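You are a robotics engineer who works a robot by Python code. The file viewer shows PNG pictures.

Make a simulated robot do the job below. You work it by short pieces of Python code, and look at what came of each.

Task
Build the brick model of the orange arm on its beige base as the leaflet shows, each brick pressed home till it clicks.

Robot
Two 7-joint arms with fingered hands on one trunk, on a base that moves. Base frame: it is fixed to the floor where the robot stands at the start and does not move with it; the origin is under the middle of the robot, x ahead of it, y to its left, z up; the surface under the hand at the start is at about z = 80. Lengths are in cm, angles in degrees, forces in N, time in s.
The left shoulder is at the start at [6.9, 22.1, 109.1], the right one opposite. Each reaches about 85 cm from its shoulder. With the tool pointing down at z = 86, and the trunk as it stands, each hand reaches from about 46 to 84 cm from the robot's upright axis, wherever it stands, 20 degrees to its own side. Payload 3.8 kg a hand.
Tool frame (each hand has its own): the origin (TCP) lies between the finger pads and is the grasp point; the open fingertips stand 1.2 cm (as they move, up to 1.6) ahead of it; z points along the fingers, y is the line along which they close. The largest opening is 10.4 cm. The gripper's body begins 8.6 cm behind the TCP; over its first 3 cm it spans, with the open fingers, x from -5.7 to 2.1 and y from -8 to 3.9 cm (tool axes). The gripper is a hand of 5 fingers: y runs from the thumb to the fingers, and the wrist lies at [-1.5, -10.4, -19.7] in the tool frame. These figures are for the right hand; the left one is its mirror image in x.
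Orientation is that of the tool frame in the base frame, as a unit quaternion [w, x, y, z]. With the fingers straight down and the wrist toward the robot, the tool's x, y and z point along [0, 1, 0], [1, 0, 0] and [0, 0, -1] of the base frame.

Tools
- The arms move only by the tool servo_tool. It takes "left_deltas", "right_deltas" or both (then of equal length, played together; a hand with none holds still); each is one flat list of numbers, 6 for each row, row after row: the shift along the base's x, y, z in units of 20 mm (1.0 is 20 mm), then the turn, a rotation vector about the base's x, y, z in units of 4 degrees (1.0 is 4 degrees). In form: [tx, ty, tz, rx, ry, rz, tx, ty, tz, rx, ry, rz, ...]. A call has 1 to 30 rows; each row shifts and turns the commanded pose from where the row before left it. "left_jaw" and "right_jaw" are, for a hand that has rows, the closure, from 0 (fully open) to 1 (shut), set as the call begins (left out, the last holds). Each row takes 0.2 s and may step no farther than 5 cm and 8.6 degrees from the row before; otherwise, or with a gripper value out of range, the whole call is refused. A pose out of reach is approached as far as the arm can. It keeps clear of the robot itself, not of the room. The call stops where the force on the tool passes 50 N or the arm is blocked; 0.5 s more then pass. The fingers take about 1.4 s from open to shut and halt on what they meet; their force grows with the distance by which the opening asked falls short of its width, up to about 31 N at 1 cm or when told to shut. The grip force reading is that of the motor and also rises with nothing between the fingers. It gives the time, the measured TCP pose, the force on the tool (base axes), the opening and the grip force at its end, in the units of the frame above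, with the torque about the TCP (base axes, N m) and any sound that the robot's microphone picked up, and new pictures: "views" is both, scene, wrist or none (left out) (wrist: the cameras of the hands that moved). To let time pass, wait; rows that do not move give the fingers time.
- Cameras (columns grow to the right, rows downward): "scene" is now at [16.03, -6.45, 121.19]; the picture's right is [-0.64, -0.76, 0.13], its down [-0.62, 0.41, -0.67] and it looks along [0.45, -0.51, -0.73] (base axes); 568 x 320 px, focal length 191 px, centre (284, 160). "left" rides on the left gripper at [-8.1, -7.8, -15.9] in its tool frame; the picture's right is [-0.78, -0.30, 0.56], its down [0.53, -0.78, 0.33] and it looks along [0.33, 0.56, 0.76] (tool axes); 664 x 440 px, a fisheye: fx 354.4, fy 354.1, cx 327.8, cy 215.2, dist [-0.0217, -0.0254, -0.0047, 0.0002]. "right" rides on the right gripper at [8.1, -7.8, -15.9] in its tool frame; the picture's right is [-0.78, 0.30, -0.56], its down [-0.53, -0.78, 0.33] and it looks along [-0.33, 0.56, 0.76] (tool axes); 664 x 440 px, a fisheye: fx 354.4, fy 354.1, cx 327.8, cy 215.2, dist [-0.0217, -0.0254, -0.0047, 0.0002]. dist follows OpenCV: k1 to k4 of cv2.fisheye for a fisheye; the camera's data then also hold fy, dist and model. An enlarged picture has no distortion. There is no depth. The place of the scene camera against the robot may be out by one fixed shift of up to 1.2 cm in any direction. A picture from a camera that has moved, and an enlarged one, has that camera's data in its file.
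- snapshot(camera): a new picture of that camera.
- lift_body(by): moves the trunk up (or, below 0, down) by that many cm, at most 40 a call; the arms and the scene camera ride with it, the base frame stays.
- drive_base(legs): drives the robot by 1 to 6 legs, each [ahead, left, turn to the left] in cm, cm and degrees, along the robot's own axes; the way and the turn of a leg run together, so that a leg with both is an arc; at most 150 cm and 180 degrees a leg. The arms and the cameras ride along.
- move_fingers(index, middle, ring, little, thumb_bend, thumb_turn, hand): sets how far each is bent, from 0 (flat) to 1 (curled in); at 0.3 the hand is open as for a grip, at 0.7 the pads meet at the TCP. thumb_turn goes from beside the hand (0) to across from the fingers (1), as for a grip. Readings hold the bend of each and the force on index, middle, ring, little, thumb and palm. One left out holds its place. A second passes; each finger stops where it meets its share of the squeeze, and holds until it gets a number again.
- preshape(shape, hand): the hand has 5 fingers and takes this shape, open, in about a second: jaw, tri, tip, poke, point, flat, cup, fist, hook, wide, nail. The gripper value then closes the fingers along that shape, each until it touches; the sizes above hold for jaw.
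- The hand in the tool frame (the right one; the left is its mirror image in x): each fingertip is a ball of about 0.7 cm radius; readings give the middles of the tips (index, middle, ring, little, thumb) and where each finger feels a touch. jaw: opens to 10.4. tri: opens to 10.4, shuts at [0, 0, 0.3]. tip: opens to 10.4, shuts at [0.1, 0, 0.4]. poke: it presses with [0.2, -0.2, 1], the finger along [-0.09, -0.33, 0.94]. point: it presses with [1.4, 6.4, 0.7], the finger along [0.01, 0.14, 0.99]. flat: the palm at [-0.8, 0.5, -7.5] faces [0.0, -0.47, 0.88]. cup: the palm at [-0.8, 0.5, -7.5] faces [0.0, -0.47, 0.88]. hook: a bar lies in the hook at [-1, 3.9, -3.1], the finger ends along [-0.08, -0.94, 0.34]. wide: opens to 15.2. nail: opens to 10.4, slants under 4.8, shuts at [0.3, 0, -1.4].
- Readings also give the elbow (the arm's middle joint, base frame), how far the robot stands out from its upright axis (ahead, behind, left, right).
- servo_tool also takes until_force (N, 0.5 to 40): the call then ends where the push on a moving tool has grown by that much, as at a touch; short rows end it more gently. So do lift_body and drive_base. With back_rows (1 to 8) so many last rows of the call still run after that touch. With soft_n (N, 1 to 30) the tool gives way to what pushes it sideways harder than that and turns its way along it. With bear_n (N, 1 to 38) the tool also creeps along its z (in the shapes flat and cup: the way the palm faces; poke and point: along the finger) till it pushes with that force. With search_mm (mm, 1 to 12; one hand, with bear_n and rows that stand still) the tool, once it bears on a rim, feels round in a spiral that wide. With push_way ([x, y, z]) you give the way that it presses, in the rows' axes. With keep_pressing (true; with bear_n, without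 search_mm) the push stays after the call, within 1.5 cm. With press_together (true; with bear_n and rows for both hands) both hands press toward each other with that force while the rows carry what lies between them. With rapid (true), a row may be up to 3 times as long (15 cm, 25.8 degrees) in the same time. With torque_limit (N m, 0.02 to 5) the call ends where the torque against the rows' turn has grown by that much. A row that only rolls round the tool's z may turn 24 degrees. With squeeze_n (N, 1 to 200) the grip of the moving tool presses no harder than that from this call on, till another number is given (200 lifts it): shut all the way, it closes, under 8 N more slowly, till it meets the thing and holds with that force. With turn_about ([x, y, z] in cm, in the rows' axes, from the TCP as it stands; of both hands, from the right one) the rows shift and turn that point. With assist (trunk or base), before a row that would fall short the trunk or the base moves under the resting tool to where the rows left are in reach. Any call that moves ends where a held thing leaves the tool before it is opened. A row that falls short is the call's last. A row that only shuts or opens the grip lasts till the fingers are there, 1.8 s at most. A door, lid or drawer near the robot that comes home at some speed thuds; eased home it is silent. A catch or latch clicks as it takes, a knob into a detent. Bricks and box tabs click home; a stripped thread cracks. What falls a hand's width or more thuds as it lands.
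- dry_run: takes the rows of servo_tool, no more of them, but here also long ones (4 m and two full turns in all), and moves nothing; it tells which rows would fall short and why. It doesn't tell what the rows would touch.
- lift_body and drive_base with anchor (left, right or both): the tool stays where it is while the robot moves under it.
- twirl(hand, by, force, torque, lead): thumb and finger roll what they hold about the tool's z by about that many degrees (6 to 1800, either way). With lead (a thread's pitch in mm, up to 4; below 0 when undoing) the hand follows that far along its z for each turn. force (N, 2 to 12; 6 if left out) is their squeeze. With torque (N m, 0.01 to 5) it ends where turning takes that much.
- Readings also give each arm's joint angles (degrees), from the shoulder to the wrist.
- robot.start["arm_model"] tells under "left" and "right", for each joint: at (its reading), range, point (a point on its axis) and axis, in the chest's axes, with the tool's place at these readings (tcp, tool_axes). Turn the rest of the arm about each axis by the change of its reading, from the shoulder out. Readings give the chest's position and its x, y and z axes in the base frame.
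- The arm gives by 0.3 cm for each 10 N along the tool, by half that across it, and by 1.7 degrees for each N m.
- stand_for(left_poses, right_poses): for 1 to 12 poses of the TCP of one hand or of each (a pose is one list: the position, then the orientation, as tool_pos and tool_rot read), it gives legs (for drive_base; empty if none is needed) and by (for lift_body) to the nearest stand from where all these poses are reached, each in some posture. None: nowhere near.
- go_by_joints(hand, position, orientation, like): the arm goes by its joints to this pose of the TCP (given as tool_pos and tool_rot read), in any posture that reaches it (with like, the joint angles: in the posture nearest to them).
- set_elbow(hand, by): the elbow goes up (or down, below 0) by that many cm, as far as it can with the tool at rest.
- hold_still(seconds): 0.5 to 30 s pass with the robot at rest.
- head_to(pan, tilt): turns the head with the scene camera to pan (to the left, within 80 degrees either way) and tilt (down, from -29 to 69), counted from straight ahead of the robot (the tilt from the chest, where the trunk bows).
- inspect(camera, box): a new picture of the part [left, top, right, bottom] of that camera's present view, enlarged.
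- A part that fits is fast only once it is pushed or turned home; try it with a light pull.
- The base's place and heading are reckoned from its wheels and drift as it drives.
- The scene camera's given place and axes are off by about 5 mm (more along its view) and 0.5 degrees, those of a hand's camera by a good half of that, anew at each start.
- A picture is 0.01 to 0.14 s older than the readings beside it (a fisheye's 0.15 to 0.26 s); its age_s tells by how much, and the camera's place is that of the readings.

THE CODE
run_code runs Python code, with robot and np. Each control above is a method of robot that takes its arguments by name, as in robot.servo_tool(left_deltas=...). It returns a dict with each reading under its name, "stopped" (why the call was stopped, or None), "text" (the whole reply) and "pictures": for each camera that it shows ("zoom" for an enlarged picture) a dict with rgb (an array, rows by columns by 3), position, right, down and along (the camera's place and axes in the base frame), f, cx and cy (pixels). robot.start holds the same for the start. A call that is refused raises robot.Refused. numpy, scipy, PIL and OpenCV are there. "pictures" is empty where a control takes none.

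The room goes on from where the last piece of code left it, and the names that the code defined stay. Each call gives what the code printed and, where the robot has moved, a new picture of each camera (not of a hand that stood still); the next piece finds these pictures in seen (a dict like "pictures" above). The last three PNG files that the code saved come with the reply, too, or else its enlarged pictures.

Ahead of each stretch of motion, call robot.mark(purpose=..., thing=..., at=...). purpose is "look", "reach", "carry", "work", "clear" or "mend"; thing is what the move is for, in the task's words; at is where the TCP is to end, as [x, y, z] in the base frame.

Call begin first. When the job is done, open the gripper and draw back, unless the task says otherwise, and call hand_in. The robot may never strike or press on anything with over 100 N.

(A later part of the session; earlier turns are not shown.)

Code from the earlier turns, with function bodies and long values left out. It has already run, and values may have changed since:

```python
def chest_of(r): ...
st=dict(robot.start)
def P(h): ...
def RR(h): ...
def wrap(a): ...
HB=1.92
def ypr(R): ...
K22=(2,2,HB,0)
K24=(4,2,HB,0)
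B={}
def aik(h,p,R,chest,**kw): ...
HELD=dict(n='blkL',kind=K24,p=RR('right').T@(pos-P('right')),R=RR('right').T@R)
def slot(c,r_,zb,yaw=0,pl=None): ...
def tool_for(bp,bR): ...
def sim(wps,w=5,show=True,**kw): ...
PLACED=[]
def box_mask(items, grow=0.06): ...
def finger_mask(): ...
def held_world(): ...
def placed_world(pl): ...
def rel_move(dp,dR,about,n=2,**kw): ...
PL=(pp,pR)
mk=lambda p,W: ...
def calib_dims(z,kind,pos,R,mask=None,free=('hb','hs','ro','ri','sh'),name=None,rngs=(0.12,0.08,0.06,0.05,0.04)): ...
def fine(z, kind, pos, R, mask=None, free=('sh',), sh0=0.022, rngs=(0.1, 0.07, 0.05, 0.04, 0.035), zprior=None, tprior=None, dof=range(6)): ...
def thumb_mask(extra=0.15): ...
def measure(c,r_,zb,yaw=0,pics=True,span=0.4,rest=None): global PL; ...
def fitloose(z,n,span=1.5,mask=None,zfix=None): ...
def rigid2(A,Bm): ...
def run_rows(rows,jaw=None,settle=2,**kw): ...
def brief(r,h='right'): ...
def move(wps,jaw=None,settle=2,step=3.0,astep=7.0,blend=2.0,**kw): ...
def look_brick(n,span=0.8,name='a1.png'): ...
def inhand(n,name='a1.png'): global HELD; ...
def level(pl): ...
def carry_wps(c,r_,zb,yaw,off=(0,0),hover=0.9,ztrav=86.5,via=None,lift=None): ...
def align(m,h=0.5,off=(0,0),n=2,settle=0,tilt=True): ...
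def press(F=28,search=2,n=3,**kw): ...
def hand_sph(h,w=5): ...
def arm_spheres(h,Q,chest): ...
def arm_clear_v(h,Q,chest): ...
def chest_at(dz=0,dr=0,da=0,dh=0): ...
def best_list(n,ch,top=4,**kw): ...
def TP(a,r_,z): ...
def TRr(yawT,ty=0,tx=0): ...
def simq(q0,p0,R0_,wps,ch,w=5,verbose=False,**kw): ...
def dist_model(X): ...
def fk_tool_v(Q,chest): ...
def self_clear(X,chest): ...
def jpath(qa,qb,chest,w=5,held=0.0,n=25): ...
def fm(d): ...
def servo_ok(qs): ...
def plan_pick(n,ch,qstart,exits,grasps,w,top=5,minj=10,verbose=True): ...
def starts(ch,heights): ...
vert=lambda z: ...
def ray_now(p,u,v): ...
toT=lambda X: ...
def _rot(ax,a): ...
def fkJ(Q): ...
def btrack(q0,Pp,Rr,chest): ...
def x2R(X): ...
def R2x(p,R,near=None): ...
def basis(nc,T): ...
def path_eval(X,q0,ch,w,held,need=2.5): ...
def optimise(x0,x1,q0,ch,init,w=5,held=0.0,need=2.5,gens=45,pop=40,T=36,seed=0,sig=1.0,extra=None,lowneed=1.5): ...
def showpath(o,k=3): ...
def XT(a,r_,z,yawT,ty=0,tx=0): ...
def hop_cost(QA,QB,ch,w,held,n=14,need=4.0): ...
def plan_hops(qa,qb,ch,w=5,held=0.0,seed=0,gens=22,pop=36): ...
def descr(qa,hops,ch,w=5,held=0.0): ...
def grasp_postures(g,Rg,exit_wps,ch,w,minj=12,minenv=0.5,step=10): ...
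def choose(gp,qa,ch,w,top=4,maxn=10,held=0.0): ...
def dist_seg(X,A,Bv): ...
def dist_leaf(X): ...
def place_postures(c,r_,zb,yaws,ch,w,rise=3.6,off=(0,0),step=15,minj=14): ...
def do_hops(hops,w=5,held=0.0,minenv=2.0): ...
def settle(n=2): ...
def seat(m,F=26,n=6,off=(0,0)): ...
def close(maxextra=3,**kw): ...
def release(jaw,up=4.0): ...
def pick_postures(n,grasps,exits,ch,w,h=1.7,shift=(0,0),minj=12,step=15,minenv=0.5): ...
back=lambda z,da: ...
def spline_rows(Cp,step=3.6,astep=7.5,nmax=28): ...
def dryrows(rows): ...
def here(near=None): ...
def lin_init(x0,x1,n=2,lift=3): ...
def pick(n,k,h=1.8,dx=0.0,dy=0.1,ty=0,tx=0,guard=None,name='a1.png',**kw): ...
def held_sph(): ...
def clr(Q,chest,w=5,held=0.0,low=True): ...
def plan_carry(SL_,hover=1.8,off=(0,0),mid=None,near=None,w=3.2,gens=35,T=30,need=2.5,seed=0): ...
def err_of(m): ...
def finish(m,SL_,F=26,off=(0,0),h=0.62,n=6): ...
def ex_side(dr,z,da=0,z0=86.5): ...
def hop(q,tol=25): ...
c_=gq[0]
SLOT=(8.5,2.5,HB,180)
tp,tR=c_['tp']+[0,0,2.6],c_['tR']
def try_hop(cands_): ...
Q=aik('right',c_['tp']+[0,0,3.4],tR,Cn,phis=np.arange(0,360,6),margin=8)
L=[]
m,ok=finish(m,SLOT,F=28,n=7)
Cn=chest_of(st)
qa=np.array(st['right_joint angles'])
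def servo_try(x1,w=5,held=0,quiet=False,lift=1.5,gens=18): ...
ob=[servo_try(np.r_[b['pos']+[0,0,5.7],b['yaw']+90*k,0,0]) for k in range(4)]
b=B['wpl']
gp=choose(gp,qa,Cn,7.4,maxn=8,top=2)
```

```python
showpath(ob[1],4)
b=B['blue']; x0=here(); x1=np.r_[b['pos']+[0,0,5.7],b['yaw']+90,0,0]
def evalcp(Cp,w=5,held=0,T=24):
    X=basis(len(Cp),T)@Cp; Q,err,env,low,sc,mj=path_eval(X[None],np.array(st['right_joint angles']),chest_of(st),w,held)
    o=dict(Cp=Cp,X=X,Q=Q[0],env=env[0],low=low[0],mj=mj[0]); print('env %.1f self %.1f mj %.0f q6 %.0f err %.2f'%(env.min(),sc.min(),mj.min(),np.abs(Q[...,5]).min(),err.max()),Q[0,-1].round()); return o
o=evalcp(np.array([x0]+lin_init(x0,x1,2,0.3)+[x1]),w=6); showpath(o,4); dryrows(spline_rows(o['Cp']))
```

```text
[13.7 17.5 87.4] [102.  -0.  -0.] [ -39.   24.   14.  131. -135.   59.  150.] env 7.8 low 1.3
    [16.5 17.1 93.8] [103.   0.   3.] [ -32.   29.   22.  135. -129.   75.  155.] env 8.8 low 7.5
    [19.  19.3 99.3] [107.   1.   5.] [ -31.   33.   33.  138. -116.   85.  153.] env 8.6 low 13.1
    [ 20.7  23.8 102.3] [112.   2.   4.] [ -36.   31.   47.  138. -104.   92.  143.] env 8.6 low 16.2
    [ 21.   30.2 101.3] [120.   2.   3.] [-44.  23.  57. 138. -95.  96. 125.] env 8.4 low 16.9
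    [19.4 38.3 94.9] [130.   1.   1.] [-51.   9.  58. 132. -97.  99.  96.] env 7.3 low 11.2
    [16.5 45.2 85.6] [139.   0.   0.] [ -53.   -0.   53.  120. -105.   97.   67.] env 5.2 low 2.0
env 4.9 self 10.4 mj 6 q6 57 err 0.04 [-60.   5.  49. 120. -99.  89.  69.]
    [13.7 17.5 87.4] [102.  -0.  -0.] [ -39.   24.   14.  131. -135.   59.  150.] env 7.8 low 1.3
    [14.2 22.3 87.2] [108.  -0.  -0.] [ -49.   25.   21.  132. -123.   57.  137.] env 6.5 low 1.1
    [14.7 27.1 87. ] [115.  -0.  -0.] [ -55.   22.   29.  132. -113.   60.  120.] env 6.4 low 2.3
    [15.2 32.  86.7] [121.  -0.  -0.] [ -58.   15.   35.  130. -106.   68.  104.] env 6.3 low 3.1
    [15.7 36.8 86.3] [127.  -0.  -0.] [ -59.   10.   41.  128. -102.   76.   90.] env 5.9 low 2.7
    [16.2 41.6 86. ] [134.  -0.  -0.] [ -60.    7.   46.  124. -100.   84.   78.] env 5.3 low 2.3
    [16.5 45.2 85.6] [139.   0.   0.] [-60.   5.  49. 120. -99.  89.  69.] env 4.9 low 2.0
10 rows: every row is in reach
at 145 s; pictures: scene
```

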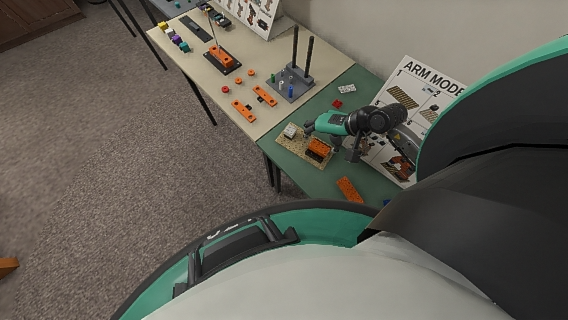

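```python
import inspect as _I
names=[k for k,v in globals().items() if callable(v) and getattr(v,'__module__',None) in (None,'__main__',globals().get('__name__')) and not k.startswith('_')]
print(names)
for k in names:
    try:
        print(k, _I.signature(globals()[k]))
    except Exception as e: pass
print(o.keys())
print(brief(st) if False else '')
```

```text
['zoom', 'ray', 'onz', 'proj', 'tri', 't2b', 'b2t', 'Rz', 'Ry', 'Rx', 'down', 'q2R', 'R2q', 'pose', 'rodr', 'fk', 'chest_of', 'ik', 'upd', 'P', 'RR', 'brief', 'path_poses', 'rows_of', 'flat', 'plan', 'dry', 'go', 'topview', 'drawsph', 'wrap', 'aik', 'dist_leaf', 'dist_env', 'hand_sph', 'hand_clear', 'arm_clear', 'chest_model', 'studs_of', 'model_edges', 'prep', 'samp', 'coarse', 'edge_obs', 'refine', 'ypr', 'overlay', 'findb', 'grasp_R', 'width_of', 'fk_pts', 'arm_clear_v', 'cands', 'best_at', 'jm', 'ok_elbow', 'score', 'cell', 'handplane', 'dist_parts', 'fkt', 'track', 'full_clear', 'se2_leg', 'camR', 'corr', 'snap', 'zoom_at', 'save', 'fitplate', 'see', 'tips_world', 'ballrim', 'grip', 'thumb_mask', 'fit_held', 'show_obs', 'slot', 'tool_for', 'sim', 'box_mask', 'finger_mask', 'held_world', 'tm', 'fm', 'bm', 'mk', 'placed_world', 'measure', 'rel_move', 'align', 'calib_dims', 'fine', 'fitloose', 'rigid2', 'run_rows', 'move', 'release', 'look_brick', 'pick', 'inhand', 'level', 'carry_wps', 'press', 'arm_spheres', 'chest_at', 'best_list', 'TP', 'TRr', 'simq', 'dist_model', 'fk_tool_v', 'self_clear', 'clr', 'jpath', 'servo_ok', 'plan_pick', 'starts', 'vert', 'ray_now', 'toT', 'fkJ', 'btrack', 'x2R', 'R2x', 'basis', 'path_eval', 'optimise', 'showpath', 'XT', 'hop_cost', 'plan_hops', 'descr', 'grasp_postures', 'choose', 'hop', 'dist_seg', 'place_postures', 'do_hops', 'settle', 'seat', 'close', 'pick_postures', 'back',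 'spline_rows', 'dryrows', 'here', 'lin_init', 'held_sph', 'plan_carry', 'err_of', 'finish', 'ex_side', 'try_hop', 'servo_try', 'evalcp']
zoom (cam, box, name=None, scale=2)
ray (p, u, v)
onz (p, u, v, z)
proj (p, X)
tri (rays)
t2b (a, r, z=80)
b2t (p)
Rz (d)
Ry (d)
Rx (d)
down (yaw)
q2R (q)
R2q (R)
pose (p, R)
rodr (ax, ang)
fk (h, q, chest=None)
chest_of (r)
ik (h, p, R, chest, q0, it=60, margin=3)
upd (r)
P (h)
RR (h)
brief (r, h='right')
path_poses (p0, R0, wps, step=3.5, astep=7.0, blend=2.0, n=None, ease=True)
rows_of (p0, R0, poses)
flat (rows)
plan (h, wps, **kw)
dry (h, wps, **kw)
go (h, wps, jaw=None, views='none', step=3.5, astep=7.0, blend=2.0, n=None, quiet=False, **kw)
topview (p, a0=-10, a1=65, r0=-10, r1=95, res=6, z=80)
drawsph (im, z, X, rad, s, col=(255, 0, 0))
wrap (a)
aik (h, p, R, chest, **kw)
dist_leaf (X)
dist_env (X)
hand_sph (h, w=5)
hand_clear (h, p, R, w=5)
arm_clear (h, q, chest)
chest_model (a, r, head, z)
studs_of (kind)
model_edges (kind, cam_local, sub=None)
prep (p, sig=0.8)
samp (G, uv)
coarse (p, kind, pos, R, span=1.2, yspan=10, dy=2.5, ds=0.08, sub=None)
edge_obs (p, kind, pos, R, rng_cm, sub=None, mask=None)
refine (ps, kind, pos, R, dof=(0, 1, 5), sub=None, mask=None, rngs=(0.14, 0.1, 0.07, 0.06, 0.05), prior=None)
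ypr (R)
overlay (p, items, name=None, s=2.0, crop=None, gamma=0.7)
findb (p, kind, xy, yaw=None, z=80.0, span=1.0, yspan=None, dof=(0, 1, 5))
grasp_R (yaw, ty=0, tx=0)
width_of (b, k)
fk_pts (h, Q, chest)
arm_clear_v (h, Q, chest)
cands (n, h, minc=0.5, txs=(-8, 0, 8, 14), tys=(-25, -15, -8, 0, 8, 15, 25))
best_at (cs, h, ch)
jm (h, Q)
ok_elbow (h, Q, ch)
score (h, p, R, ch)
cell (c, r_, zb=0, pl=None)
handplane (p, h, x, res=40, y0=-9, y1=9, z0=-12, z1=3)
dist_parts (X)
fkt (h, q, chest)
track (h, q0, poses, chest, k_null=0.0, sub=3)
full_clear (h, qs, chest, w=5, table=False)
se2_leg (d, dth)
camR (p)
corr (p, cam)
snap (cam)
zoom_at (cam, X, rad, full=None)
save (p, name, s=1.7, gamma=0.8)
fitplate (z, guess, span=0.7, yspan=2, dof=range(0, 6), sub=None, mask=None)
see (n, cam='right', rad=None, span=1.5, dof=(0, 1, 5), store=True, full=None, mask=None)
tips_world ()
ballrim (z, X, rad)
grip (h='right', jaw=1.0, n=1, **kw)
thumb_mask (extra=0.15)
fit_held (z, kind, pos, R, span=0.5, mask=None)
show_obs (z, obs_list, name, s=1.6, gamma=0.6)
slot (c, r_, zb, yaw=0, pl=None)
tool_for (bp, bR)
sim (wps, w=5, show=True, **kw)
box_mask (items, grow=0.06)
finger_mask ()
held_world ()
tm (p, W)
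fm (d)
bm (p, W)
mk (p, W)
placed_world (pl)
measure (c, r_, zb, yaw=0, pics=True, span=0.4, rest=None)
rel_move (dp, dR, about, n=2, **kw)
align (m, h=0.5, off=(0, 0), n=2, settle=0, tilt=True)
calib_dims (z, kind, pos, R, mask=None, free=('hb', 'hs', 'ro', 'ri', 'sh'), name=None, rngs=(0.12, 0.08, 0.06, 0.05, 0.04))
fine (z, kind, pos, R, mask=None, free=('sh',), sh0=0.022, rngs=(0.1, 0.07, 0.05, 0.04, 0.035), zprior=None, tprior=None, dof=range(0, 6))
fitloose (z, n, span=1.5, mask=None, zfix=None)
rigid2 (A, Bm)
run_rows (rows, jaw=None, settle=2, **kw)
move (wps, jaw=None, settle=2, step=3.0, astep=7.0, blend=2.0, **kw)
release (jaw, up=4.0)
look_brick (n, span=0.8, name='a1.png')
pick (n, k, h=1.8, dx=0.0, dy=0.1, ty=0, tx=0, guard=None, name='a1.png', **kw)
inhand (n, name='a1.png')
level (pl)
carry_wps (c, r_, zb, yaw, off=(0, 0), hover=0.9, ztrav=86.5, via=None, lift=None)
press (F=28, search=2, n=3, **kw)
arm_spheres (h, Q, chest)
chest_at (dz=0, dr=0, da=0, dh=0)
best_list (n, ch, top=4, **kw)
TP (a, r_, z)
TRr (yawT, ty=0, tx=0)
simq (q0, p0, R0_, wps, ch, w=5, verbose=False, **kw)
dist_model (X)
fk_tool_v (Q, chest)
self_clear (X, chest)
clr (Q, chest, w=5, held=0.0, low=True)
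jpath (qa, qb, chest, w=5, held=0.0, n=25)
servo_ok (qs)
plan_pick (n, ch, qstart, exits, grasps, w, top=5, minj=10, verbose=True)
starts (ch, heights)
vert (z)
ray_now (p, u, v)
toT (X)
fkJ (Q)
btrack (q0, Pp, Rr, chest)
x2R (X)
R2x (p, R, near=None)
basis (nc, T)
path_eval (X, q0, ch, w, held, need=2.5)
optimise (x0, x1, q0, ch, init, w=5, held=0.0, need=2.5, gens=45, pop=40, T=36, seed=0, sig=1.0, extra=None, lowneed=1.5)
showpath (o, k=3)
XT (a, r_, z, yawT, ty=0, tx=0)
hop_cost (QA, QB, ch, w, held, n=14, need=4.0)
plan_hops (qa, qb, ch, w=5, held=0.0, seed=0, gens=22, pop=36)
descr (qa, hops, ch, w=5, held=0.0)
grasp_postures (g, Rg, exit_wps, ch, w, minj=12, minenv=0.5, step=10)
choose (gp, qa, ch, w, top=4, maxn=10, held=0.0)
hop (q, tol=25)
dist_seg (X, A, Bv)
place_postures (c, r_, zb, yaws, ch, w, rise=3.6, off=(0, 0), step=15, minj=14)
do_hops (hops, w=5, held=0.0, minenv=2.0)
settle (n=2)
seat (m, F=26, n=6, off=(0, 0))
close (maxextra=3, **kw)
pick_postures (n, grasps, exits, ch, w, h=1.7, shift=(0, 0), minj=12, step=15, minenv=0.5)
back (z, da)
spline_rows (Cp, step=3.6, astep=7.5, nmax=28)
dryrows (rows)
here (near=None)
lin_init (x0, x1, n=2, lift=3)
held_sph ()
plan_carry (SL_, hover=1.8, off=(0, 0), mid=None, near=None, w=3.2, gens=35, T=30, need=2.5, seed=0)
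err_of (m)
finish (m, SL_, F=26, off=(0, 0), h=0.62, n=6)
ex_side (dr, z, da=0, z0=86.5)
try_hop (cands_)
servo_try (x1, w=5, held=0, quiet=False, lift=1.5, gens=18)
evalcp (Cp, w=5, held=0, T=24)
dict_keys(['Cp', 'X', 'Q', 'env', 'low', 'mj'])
at 145 s; pictures: none, as the robot has not moved
```

```python
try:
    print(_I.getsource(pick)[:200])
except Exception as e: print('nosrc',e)
THING='blue 2x2 brick'
rows=spline_rows(o['Cp'])
print(len(rows), o['Cp'][-1], B['blue']['pos'])
robot.mark(purpose='reach',thing=THING,at=[float(v) for v in (B['blue']['pos']+np.array([0,0,1.75]))])
r=run_rows(rows,jaw=0.53)
print(P('right'),ypr(RR('right')))
print(look_brick('blue'))
```

```text
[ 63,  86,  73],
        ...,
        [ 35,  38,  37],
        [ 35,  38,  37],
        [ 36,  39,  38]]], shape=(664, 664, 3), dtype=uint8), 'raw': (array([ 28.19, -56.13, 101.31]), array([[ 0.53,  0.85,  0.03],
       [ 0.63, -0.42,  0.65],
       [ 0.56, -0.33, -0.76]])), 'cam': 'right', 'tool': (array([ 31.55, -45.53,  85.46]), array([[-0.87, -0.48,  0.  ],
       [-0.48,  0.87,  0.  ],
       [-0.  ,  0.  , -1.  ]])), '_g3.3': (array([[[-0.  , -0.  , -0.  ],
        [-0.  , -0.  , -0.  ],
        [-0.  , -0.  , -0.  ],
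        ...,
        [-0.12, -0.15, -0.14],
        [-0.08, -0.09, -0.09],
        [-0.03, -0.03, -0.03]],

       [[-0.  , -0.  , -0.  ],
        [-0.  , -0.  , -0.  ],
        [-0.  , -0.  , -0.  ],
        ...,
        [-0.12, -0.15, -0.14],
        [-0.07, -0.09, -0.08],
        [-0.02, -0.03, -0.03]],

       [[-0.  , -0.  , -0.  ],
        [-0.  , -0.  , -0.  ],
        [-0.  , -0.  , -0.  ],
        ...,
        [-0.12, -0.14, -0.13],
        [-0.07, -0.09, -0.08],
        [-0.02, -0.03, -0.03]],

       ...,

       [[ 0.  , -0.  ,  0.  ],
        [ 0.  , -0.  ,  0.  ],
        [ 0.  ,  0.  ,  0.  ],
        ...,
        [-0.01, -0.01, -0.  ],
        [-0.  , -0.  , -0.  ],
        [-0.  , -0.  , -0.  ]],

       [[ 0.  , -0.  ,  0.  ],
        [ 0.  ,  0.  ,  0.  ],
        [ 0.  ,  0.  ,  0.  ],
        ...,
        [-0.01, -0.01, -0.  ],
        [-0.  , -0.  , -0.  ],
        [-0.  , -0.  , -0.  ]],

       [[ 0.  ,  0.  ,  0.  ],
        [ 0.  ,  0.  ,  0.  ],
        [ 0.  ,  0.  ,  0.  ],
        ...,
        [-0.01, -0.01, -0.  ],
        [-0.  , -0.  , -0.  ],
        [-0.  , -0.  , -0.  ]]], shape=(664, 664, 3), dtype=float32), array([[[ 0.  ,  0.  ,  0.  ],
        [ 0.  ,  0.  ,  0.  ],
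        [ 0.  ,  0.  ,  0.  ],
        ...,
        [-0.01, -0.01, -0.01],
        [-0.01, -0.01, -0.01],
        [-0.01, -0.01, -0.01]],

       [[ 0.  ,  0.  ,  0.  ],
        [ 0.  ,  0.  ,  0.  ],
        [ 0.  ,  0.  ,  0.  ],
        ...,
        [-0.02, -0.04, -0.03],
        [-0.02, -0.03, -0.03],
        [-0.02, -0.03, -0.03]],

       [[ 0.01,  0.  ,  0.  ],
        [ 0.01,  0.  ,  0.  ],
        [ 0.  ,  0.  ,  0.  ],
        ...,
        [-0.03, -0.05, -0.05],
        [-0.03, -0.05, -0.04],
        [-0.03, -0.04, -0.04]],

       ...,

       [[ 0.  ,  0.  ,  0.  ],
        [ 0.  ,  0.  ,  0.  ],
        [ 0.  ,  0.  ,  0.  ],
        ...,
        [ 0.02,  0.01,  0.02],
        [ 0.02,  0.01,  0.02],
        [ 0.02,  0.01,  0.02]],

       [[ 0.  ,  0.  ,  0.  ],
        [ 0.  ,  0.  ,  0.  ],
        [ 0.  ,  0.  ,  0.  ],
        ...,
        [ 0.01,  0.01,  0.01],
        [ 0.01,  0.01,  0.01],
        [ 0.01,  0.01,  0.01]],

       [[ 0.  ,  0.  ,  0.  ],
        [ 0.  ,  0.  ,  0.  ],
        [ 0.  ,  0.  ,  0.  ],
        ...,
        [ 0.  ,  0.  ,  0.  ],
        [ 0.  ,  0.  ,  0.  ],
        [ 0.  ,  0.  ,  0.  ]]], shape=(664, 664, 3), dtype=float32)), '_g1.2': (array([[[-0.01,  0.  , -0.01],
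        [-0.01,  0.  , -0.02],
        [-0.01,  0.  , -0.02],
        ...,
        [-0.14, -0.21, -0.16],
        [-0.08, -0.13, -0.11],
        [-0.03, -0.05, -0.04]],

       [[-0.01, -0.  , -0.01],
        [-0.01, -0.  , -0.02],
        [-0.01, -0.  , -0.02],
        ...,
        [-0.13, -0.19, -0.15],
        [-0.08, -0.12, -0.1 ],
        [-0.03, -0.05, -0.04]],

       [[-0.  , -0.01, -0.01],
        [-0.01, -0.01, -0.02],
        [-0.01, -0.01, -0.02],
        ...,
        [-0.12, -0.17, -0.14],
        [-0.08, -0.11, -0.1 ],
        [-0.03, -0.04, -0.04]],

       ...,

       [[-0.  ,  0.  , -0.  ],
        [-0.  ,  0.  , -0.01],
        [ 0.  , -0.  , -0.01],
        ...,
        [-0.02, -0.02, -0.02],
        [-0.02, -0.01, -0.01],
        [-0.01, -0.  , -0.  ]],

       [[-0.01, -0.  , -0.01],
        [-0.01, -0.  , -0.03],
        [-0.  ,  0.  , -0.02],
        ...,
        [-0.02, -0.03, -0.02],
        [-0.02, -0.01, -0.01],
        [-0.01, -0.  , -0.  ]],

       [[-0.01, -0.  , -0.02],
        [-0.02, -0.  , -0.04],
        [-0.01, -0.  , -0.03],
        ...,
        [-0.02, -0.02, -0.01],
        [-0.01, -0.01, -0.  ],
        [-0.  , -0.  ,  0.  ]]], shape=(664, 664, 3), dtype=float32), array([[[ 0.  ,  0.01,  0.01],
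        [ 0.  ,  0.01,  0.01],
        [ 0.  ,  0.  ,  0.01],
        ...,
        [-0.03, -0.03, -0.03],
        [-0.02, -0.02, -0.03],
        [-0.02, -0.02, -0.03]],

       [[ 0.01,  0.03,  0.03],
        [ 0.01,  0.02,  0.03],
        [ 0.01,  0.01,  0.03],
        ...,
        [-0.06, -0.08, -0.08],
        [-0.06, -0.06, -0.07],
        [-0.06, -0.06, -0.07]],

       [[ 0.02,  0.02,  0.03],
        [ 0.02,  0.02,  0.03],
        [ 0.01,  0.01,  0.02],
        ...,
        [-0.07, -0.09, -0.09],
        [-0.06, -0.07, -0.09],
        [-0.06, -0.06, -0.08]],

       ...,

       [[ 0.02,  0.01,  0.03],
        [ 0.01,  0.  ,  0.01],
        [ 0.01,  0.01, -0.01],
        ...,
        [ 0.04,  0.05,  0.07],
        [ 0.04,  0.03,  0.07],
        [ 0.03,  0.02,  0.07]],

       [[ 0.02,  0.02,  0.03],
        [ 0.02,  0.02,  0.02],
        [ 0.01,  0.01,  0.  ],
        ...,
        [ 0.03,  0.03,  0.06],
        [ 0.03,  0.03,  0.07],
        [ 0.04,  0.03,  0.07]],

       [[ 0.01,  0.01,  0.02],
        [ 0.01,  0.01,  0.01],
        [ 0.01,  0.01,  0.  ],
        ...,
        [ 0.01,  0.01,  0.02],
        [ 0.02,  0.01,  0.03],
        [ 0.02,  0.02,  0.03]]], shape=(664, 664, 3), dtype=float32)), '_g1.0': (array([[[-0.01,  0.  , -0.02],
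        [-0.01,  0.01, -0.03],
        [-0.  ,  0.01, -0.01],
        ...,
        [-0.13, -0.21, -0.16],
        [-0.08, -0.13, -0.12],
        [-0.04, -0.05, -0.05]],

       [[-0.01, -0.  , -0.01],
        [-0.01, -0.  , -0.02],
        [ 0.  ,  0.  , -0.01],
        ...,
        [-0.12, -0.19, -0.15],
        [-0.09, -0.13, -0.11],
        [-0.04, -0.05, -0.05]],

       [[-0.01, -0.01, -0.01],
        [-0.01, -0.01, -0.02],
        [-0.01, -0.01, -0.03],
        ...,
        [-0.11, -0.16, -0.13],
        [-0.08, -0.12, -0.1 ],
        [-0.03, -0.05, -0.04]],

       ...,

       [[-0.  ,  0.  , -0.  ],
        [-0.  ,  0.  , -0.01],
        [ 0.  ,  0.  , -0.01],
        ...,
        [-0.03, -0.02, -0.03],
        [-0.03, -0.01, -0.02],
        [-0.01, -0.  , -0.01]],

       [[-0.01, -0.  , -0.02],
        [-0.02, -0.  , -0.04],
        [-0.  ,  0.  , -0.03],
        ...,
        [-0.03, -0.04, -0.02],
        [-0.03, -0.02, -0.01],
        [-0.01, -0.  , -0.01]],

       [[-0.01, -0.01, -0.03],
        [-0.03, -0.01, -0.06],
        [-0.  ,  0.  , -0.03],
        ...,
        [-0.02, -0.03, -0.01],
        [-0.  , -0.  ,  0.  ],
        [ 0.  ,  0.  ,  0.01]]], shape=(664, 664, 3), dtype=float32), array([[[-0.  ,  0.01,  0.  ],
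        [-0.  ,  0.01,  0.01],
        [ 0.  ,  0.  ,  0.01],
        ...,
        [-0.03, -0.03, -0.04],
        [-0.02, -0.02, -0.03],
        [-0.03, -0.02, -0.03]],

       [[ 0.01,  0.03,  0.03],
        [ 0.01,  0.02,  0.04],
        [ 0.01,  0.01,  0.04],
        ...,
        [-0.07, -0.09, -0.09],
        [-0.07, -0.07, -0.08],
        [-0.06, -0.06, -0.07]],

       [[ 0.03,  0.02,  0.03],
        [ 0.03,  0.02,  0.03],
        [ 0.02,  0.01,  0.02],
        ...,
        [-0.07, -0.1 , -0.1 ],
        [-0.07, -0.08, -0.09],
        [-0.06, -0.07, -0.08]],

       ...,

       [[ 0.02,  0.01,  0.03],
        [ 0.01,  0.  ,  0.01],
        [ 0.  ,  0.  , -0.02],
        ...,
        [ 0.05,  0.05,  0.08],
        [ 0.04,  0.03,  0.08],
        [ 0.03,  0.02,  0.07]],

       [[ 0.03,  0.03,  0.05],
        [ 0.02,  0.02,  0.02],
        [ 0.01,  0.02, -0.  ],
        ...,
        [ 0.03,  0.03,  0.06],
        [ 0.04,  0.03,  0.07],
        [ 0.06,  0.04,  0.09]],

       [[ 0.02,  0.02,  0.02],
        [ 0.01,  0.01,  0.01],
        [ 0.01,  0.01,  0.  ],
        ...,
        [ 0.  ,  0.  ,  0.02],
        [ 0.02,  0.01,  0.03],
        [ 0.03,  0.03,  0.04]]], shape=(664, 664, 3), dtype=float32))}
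at 148 s; pictures: scene, right, a1.png
```

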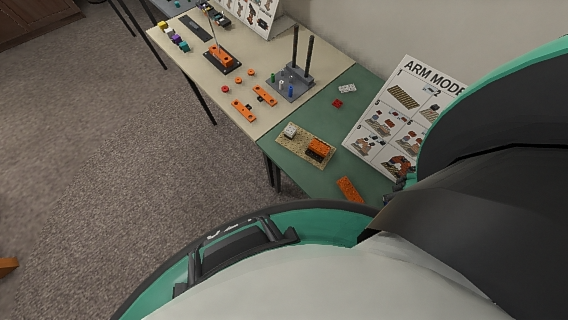

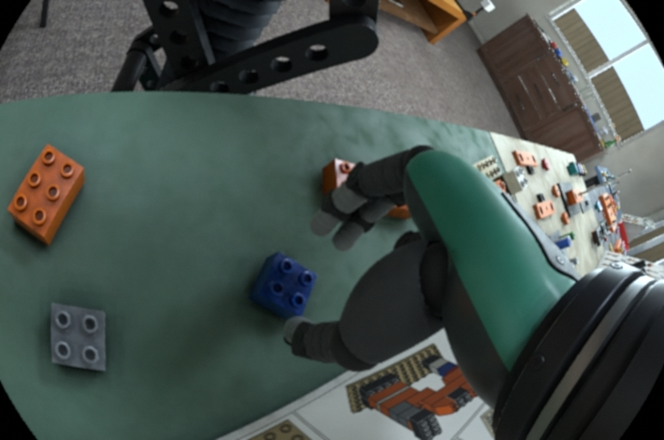

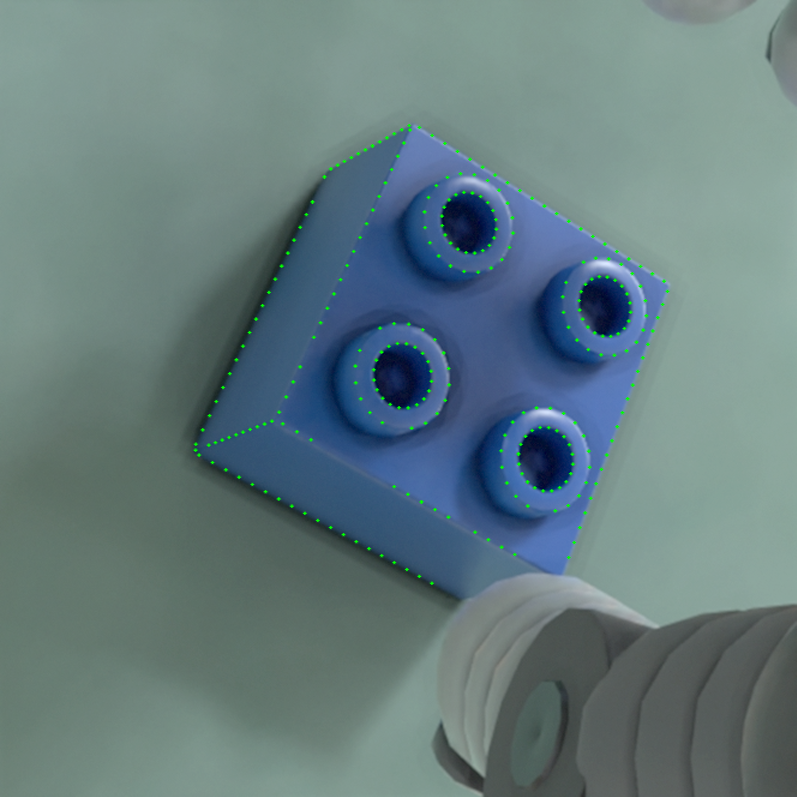

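```python
print(B['blue']['pos'],B['blue']['yaw'],P('right'),ypr(RR('right')))
_=pick('blue',1,h=1.75)
print(HELD if len(str(HELD))<600 else type(HELD))
```

```text
[ 31.49 -45.25  80.08] 28.171624149768856 [ 31.55 -45.53  85.46] [-151.04    0.14  179.92]
sim rows 2 err 0.01 jm 1 maxstep 4 arm clr 4.3 hand clr 3.5 self True qend [-63.  11.  42. 115. -97.  79.  68.]
pos [31.37, -45.12, 81.91] ypr [118.24  -0.03   0.11] F [0.1, -0.3, 0.0] T [-0.01, 0.01, -0.01] w 4.85 ff [0.0, 0.0, 0.0, 0.1, 0.0, 0.0] q [-63.6, 11.2, 41.9, 115.9, -97.0, 78.8, 68.4] t 148.5
   stopped: None {}
pos [31.38, -45.11, 81.94] ypr [118.24  -0.03   0.11] F [0.4, -0.4, 0.3] T [0.02, -0.01, -0.02] w 2.24 ff [14.4, 15.9, 0.0, 0.0, 30.3, 0.0] q [-63.6, 11.2, 42.0, 115.9, -97.0, 78.8, 68.4] t 150.3
   stopped: None {'right_mean force': [0.15, 0.26, 0.18], 'right_touch': [[0.87, 1.52, 0.44], [-0.85, 1.45, 0.44], None, None, [-0.05, -1.72, 0.3]]}
in hand [-0.03 -0.02  1.92] world [ 31.42 -45.11  80.02] [28.03 -1.06 -0.52] {'n': 233, 'N': 250, 'mad': 0.005, 'sh': 0.032} tips [[0.86, 1.96, 0.38], [-0.69, 1.95, 0.46], [-2.55, -0.71, -6.15], [-3.55, -0.73, -6.69], [0.02, -2.11, 0.25]]
{'n': 'blue', 'kind': (2, 2, 1.92, 0), 'p': array([-0.03, -0.02,  1.92]), 'R': array([[-1.  , -0.  ,  0.02],
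       [-0.  ,  1.  ,  0.01],
       [-0.02,  0.01, -1.  ]])}
at 150 s; pictures: scene, right, a1.png
```

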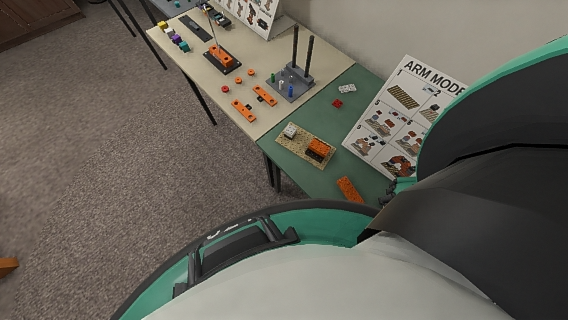

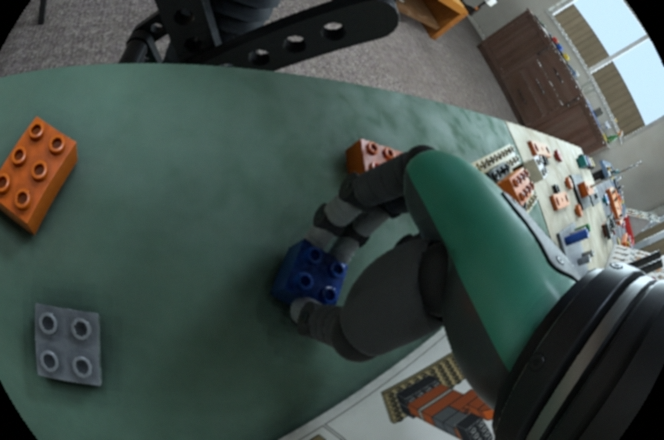

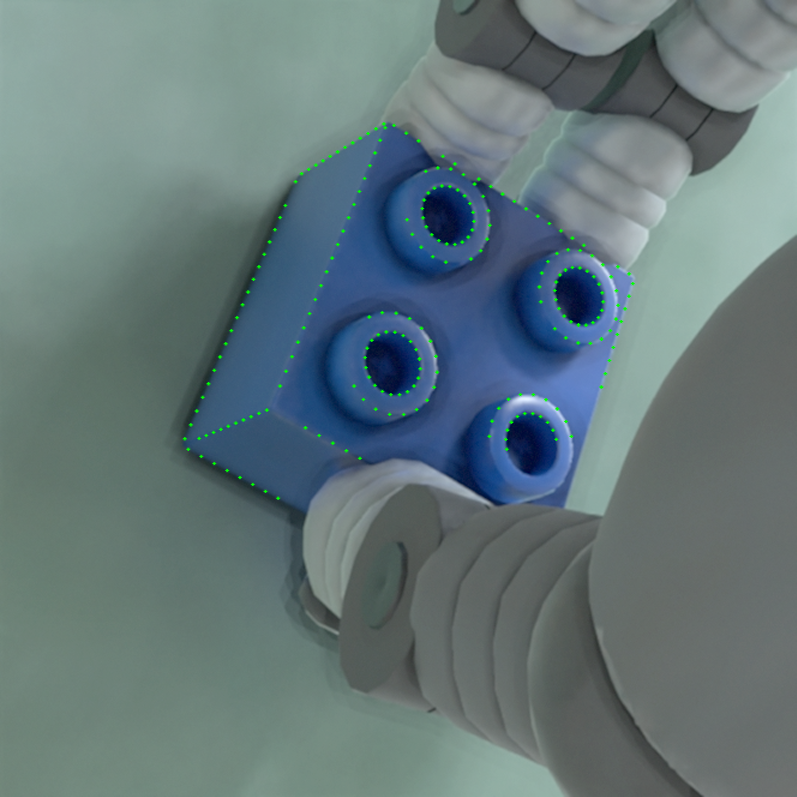

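```python
print(PL)
for yw in (0,90,180,270):
    SL_=(1.5,2.5,2*HB,yw)
    bp,bR=slot(*SL_)
    tp,tR=tool_for(bp,bR)
    print(yw,np.round(tp,2),np.round(ypr(tR),1), np.round(R2x(tp,tR),1))
print(here(), st['right_joints'] if 'right_joints' in st else [k for k in st.keys()])
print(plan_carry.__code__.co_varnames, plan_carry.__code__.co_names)
```

```text
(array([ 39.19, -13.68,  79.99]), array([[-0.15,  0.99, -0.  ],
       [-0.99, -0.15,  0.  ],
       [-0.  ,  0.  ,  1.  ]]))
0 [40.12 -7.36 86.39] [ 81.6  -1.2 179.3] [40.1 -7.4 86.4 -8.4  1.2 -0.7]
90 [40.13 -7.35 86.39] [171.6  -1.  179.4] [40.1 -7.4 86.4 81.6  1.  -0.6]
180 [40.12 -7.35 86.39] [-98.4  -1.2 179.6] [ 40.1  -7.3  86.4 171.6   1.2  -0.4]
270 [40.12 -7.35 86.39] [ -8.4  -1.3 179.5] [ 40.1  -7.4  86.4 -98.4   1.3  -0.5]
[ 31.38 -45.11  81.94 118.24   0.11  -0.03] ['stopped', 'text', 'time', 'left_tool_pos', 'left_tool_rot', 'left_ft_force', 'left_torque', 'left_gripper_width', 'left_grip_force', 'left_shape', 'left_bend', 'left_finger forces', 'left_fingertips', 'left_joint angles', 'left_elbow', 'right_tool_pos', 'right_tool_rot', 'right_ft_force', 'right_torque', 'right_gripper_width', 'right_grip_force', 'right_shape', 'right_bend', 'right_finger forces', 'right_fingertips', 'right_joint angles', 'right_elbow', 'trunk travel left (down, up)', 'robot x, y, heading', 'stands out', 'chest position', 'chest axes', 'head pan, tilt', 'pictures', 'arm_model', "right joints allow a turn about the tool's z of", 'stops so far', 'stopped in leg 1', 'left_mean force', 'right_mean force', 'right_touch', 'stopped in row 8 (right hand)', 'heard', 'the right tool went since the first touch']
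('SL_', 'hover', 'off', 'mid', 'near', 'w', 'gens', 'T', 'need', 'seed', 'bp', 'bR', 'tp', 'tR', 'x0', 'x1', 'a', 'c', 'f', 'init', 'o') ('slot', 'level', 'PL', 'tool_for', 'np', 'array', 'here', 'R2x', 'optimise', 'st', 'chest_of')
at 150 s; pictures: none, as the robot has not moved
```

```python
def direct_carry(SL_,hover=1.8,off=(0,0),lift=4.0,near=None,ztop=None):
    bp,bR=slot(*SL_,pl=level(PL))
    tp,tR=tool_for(bp+np.array([off[0],off[1],hover]),bR)
    x0=here(); x1=R2x(tp,tR,near if near is not None else x0[3])
    zt=ztop if ztop else x1[2]+2.0
    a=x0.copy(); a[2]+=lift
    c=x1.copy(); c[2]=zt
    b1=x0+(x1-x0)*0.3; b1[2]=max(zt,a[2]+1)
    b2=x0+(x1-x0)*0.75; b2[2]=zt+0.5
    return np.array([x0,a,b1,b2,c,x1])
for yw in (0,90,180):
    Cp=direct_carry((1.5,2.5,2*HB,yw))
    oo=evalcp(Cp,w=3.2,held=2.0)
    print(yw,Cp[-1].round(1))
    showpath(oo,4)
```

```text
env 4.1 self -10.2 mj 0 q6 43 err 14.23 [ -27.  -23.   19.  125. -164.   43.  172.]
0 [40.1 -7.4 88.2 -8.4  1.2 -0.6]
    [16.3 45.  81.9] [138.   0.  -0.] [-63.  12.  42. 115. -97.  79.  68.] env 4.1 low -2.5
    [15.8 41.1 86.8] [125.   0.  -0.] [-63.   4.  46. 127. -98.  79.  84.] env 6.2 low 2.4
    [14.8 32.7 89.4] [98.  0. -0.] [ -59.   -4.   40.  140. -115.   67.  117.] env 7.8 low 5.0
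    [13.6 23.8 90.3] [68.  1. -0.] [ -50.  -13.   20.  144. -158.   60.  157.] env 7.4 low 2.3
    [12.5 15.3 90.5] [40.  1. -0.] [ -38.  -23.   18.  141. -164.   58.  172.] env 7.6 low 3.1
    [11.7  8.5 89.8] [18.  1. -1.] [ -29.  -23.   19.  131. -164.   49.  172.] env 8.0 low 2.2
    [11.4  6.6 88.2] [12.  1. -1.] [ -27.  -23.   19.  125. -164.   43.  172.] env 7.7 low 1.0
env 4.1 self 6.2 mj 3 q6 73 err 0.09 [ -14.   12.    4.  120. -149.   73.  151.]
90 [40.1 -7.4 88.2 81.6  1.2 -0.6]
    [16.3 45.  81.9] [138.   0.  -0.] [-63.  12.  42. 115. -97.  79.  68.] env 4.1 low -2.5
    [15.8 41.1 86.8] [135.   0.  -0.] [-62.   9.  45. 126. -98.  82.  80.] env 6.2 low 2.4
    [14.8 32.7 89.4] [127.   0.  -0.] [ -55.   11.   40.  134. -105.   79.  101.] env 7.9 low 5.0
    [13.6 23.8 90.3] [118.   1.  -0.] [ -43.   15.   29.  136. -119.   77.  123.] env 8.8 low 3.7
    [12.5 15.3 90.5] [110.   1.  -0.] [ -28.   15.   16.  132. -134.   77.  140.] env 10.8 low 3.6
    [11.7  8.5 89.8] [103.   1.  -1.] [ -16.   13.    7.  125. -145.   76.  150.] env 13.2 low 3.0
    [11.4  6.6 88.2] [102.   1.  -1.] [ -14.   12.    4.  120. -149.   73.  151.] env 13.1 low 1.3
env 4.1 self 12.3 mj 3 q6 79 err 0.25 [  24.   35.  -27.   86. -103.  100.   83.]
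180 [ 40.1  -7.3  88.2 171.6   1.2  -0.6]
    [16.3 45.  81.9] [138.   0.  -0.] [-63.  12.  42. 115. -97.  79.  68.] env 4.1 low -2.5
    [15.8 41.1 86.8] [144.   0.  -0.] [-62.  13.  44. 125. -98.  85.  76.] env 6.0 low 2.4
    [14.8 32.7 89.4] [155.   0.  -0.] [ -51.   26.   35.  128. -100.   89.   87.] env 6.3 low 5.0
    [13.6 23.8 90.3] [168.   1.  -0.] [ -30.   41.   17.  122. -100.   92.   94.] env 6.4 low 3.7
    [12.5 15.3 90.5] [180.   1.  -0.] [ -2.  44.  -7. 109. -99.  96.  94.] env 8.9 low 3.6
    [11.7  8.5 89.8] [189.   1.  -1.] [  19.   38.  -23.   93. -101.  100.   88.] env 8.3 low 3.0
    [11.4  6.6 88.2] [192.   1.  -1.] [  24.   35.  -27.   86. -103.  100.   83.] env 8.7 low 1.3
at 150 s; pictures: none, as the robot has not moved
```

```python
ch=chest_of(st)
print(B['wpl'],B['red'])
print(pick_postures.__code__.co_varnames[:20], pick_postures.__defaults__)
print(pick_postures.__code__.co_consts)
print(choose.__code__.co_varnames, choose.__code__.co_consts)
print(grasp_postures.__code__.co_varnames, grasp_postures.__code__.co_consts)
```

```text
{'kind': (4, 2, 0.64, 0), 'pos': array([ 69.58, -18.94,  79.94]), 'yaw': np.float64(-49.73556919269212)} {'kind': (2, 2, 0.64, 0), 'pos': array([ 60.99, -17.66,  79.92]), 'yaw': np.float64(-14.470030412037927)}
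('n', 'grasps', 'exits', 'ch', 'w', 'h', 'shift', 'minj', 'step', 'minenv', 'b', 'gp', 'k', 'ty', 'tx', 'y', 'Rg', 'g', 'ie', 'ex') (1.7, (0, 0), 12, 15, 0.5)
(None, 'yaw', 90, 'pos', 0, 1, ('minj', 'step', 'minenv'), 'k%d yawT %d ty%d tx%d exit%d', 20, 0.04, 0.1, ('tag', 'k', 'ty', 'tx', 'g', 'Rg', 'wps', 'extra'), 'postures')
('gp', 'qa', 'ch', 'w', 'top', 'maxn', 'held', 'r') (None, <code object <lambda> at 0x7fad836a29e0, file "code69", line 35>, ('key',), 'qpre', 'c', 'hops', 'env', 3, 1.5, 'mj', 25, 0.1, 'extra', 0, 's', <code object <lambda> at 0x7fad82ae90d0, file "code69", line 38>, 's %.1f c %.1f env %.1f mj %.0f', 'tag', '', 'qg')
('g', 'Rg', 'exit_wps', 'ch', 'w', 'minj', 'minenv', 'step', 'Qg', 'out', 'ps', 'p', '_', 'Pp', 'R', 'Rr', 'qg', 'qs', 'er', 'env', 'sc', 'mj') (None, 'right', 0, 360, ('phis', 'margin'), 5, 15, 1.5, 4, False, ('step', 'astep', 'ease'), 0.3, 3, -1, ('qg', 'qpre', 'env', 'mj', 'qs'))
at 150 s; pictures: none, as the robot has not moved
```

```python
import time
t0=time.time()
for n,ws in (('wpl',{0:7.6,1:4.8,2:7.6,3:4.8}),('red',{0:4.8,1:4.8,2:4.8,3:4.8})):
  for k in range(4):
    gp=pick_postures(n,[(k,0,0)],[vert(88)],ch,ws[k],h=1.15,step=20)
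    for d in gp[:12]:
        print('  ',n,d['tag'],np.round(d['qg']),np.round(d['qpre']),'env %.1f mj %.0f'%(d['env'],d['mj']))
print(time.time()-t0)
```

```text
15 postures
   wpl k0 yawT -29 ty0 tx0 exit0 [ 28.  17.   5.  56. -24. -84.  90.] [ 27.  19.   6.  69. -23. -95.  84.] env 3.3 mj 20
   wpl k0 yawT -29 ty0 tx0 exit0 [ 30.   8.  22.  56. -41. -79.  83.] [ 30.   7.  22.  69. -41. -89.  75.] env 3.3 mj 26
   wpl k0 yawT -29 ty0 tx0 exit0 [ 35.  -1.  39.  56. -57. -72.  77.] [ 36.  -3.  38.  69. -57. -81.  68.] env 3.3 mj 20
   wpl k0 yawT -29 ty0 tx0 exit0 [ 43.  -7.  57.  56. -74. -64.  73.] [ 44. -11.  54.  69. -72. -72.  63.] env 3.3 mj 12
   wpl k0 yawT -29 ty0 tx0 exit0 [  69.   46. -110.   56.   61.  -71.  129.] [  78.   54. -110.   69.   60.  -79.  129.] env 3.3 mj 36
   wpl k0 yawT -29 ty0 tx0 exit0 [ 55.  47. -82.  56.  45. -78. 123.] [ 60.  55. -81.  69.  46. -86. 123.] env 3.3 mj 29
   wpl k0 yawT -29 ty0 tx0 exit0 [ 42.  43. -56.  56.  28. -83. 116.] [ 43.  51. -54.  69.  31. -92. 115.] env 3.0 mj 23
   wpl k0 yawT -29 ty0 tx0 exit0 [ 33.  36. -33.  56.  11. -86. 108.] [ 32.  42. -30.  69.  14. -96. 106.] env 3.2 mj 19
   wpl k0 yawT -29 ty0 tx0 exit0 [ 29.  27. -13.  56.  -7. -86.  99.] [ 27.  31. -10.  69.  -5. -97.  95.] env 3.3 mj 18
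   wpl k0 yawT -29 ty0 tx0 exit0 [ 30.   8.  22.  56. 139.  79. -97.] [  30.    7.   22.   69.  139.   89. -105.] env 3.3 mj 25
   wpl k0 yawT -29 ty0 tx0 exit0 [  35.   -1.   39.   56.  123.   72. -103.] [  36.   -3.   38.   69.  123.   81. -112.] env 3.3 mj 20
   wpl k0 yawT -29 ty0 tx0 exit0 [  43.   -7.   57.   56.  106.   64. -107.] [  44.  -11.   54.   69.  108.   72. -117.] env 3.3 mj 12
0 postures
0 postures
0 postures
7 postures
   red k0 yawT 5 ty0 tx0 exit0 [  2.  10.  10.  91. -22. -73.  59.] [  3.  10.  12. 102. -20. -84.  53.] env 5.6 mj 31
   red k0 yawT 5 ty0 tx0 exit0 [  68.   61. -111.   91.   34.  -65.  125.] [  75.   69. -109.  102.   38.  -72.  120.] env 5.6 mj 36
   red k0 yawT 5 ty0 tx0 exit0 [ 36.  62. -70.  91.  24. -72. 113.] [ 40.  69. -67. 102.  30. -79. 110.] env 5.2 mj 36
   red k0 yawT 5 ty0 tx0 exit0 [ 14.  53. -38.  91.  13. -76.  99.] [ 14.  59. -34. 102.  19. -84.  98.] env 5.2 mj 31
   red k0 yawT 5 ty0 tx0 exit0 [  4.  39. -17.  91.   1. -78.  86.] [  4.  44. -13. 102.   6. -87.  83.] env 5.6 mj 28
   red k0 yawT 5 ty0 tx0 exit0 [  1.  24.  -2.  91. -10. -77.  72.] [  1.  27.   0. 102.  -7. -87.  68.] env 5.6 mj 28
   red k0 yawT 5 ty0 tx0 exit0 [  68.   61. -111.   91. -146.   65.  -55.] [  75.   69. -109.  102. -142.   72.  -60.] env 5.6 mj 18
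0 postures
0 postures
11 postures
   red k3 yawT -84 ty0 tx0 exit0 [ 49.  -3.  56.  39. -71. -97. 127.] [  50.  -10.   55.   57.  -76. -104.  116.] env 1.0 mj 11
   red k3 yawT -84 ty0 tx0 exit0 [ 56.  -6.  75.  39. -90. -90. 126.] [ 58. -14.  72.  57. -92. -96. 115.] env 1.0 mj 9
   red k3 yawT -84 ty0 tx0 exit0 [  70.   -5.  114.   39. -129.  -79.  130.] [  80.  -12.  115.   57. -131.  -78.  123.] env 1.2 mj 11
   red k3 yawT -84 ty0 tx0 exit0 [  76.   -1.  133.   39. -149.  -74.  135.] [  88.   -7.  132.   57. -150.  -73.  129.] env 1.3 mj 14
   red k3 yawT -84 ty0 tx0 exit0 [ 49.  -3.  56.  39. 109.  97. -53.] [ 50. -10.  55.  57. 104. 104. -64.] env 1.0 mj 11
   red k3 yawT -84 ty0 tx0 exit0 [ 56.  -6.  75.  39.  90.  90. -54.] [ 58. -14.  72.  57.  88.  96. -65.] env 1.0 mj 9
   red k3 yawT -84 ty0 tx0 exit0 [ 70.  -5. 114.  39.  51.  79. -50.] [ 80. -12. 115.  57.  49.  78. -57.] env 1.2 mj 11
   red k3 yawT -84 ty0 tx0 exit0 [ 76.  -1. 133.  39.  31.  74. -45.] [ 88.  -7. 133.  57.  29.  72. -50.] env 1.3 mj 14
   red k3 yawT -84 ty0 tx0 exit0 [  75.   31. -131.   39.  -71.   84.  -18.] [  87.   39. -131.   57.  -74.   89.  -12.] env 1.9 mj 16
   red k3 yawT -84 ty0 tx0 exit0 [  68.   34. -108.   39.  -90.   90.  -17.] [  77.   44. -109.   57.  -90.   97.  -11.] env 1.8 mj 18
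   red k3 yawT -84 ty0 tx0 exit0 [  59.   35.  -84.   39. -109.   97.  -18.] [  66.   45.  -86.   57. -105.  104.  -12.] env 1.9 mj 11
0.28029298782348633
at 150 s; pictures: none, as the robot has not moved
```

```python
gp=pick_postures('wpl',[(0,0,0)],[vert(87)],ch,7.6,h=1.15,step=20)
PLACED.append((K22,1.5,2.5,2*HB,90))
for yw in (90,180):
    Cp=direct_carry((1.5,2.5,2*HB,yw),hover=4.0)
    oo=evalcp(Cp,w=3.2,held=2.0)
    qa=oo['Q'][-1] if oo['Q'].ndim==2 else oo['Q'][0,-1]
    print(yw,qa.round())
    t0=time.time()
    res=choose(gp,qa,ch,7.6,top=3)
    print(time.time()-t0)
PLACED.pop()
print(PLACED)
```

```text
17 postures
env 4.1 self 7.2 mj 3 q6 76 err 0.09 [ -13.   14.    4.  123. -148.   76.  155.]
90 [ -13.   14.    4.  123. -148.   76.  155.]
s -2.7 c 4.3 env 3.3 mj 37 k0 yawT -29 ty0 tx0 exit0 [  69.   46. -110.   56. -119.   71.  -51.]
   -> [  50.   57.  -47.   88. -106.  109.   59.] [30.9  6.9 99.8] [-144.    8.   26.] env 7.3 envmid 7.3 low 3.1 self 7.2 dev 4.1 sink 0.0 dq 95.8 L 26.9 tilt 29.0
   -> [  77.   53. -110.   68. -120.   78.  -51.] [43.1  7.2 87. ] [-30.   0.  -0.] env 4.7 envmid 5.1 low 3.3 self 26.7 dev 4.5 sink 0.0 dq 110.0 L 20.4 tilt 26.9
s -1.8 c 5.2 env 3.3 mj 37 k0 yawT -29 ty0 tx0 exit0 [  69.   46. -110.   56.   61.  -71.  129.]
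   -> [ 48.  93. -60. 104. -61.  41.  90.] [ 33.4   6.  104.4] [146. -29.   3.] env 7.0 envmid 7.0 low 3.4 self 7.2 dev 9.5 sink 0.0 dq 87.0 L 37.7 tilt 29.3
   -> [  77.   53. -110.   68.   60.  -78.  129.] [43.1  7.2 87. ] [-30.   0.  -0.] env 4.2 envmid 4.2 low 3.4 self 27.1 dev 14.5 sink 0.0 dq 120.7 L 42.2 tilt 33.2
s -1.5 c 5.5 env 3.3 mj 30 k0 yawT -29 ty0 tx0 exit0 [ 55.  47. -82.  56.  45. -78. 123.]
   -> [ 26.  78. -34. 101. -70.  28. 118.] [ 29.2  -3.8 106.2] [117. -21. -22.] env 6.8 envmid 7.0 low 3.3 self 7.2 dev 7.8 sink 0.0 dq 77.8 L 31.7 tilt 30.1
   -> [ 59.  54. -81.  68.  46. -85. 123.] [43.1  7.2 87. ] [-30.   0.  -0.] env 4.1 envmid 4.1 low 3.4 self 26.4 dev 14.4 sink 0.0 dq 115.5 L 46.5 tilt 45.8
15.688518285751343
env 4.1 self 12.3 mj 3 q6 79 err 0.28 [ 26.  37. -28.  89. -99. 101.  86.]
180 [ 26.  37. -28.  89. -99. 101.  86.]
s -3.9 c 3.1 env 3.3 mj 37 k0 yawT -29 ty0 tx0 exit0 [  69.   46. -110.   56. -119.   71.  -51.]
   -> [ 65.  49. -75.  75. -84. 109.  24.] [22.5  6.5 94.9] [-110.   -8.    3.] env 8.0 envmid 8.0 low 3.0 self 19.8 dev 1.1 sink 0.0 dq 61.8 L 12.4 tilt 7.9
   -> [  77.   53. -110.   68. -120.   78.  -51.] [43.1  7.2 87. ] [-30.   0.  -0.] env 4.7 envmid 5.1 low 3.2 self 26.1 dev 2.4 sink 0.0 dq 75.6 L 22.7 tilt 11.8
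s -3.8 c 3.2 env 3.3 mj 29 k0 yawT -29 ty0 tx0 exit0 [  55.   47.  -82.   56. -135.   78.  -57.]
   -> [ 56.  50. -64.  84. -92. 107.  31.] [20.5  6.1 94.4] [-110.   -6.    9.] env 7.8 envmid 7.8 low 3.0 self 19.8 dev 1.0 sink 0.0 dq 55.2 L 10.3 tilt 10.5
   -> [  59.   54.  -81.   68. -134.   85.  -57.] [43.1  7.2 87. ] [-30.   0.  -0.] env 4.7 envmid 5.1 low 3.0 self 25.8 dev 2.6 sink 0.0 dq 87.9 L 24.5 tilt 16.2
s -2.5 c 4.5 env 3.3 mj 37 k0 yawT -29 ty0 tx0 exit0 [  69.   46. -110.   56.   61.  -71.  129.]
   -> [ 80.  85. -97.  91. -36.  36.  83.] [ 33.7   1.1 103. ] [128. -21. -15.] env 5.2 envmid 5.7 low 3.5 self 19.8 dev 5.4 sink 0.0 dq 68.4 L 29.4 tilt 25.9
   -> [  77.   53. -110.   68.   60.  -78.  129.] [43.1  7.2 87. ] [-30.   0.  -0.] env 4.5 envmid 4.5 low 3.4 self 27.1 dev 13.6 sink 0.0 dq 114.0 L 39.0 tilt 30.3
15.837972164154053
[((4, 2, 1.92, 0), 8.5, 3.5, 0, 0), ((4, 2, 1.92, 0), 8.5, 1.5, 0, 0), ((2, 2, 1.92, 0), 1.5, 2.5, 0, 0), ((2, 2, 1.92, 0), 1.5, 2.5, 1.92, 0), ((4, 2, 1.92, 0), 8.5, 2.5, 1.92, 0)]
at 150 s; pictures: none, as the robot has not moved
```

```python
SLOT=(1.5,2.5,2*HB,180)
Cp=direct_carry(SLOT,hover=1.6)
oo=evalcp(Cp,w=3.2,held=2.0)
rows=spline_rows(Cp)
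print(len(rows)); dryrows(rows)
robot.mark(purpose='carry',thing=THING,at=[float(v) for v in Cp[-1][:3]-np.array([0,0,1.6])])
_=run_rows(rows)
m=measure(*SLOT)
```

```text
env 4.1 self 12.3 mj 3 q6 79 err 0.25 [  24.   35.  -27.   86. -103.  100.   83.]
14
14 rows: every row is in reach
pos [40.24, -7.23, 87.88] ypr [171.48  -0.55   1.34] F [0.8, 0.5, -1.3] T [-0.03, 0.0, 0.0] w 2.2 ff [14.7, 14.7, 0.0, 0.0, 29.3, 0.0] q [23.3, 33.8, -26.1, 86.1, -103.8, 100.9, 83.3] t 153.8
   stopped: None {'right_mean force': [-0.5, 0.08, -0.04], 'right_touch': [[0.92, 1.51, 0.43], [-0.66, 1.47, 0.24], None, None, [0.05, -1.65, 0.27]]}
held {'n': 239, 'N': 247, 'mad': 0.0049, 'sh': 0.03} in hand [ 0.06 -0.23  2.06] shift [ 0.1  -0.21  0.14] [-0.05  0.3   0.62] | plate [ 39.53 -13.65  79.83] [-98.62   0.09   0.05] {'n': 1569, 'N': 1658, 'mad': 0.0063, 'sh': 0.021} 0.38
ERROR plate axes [ 0.04 -0.05  1.51] ypr [-0.16 -0.55 -0.66]
at 154 s; pictures: scene, right, a1.png
```

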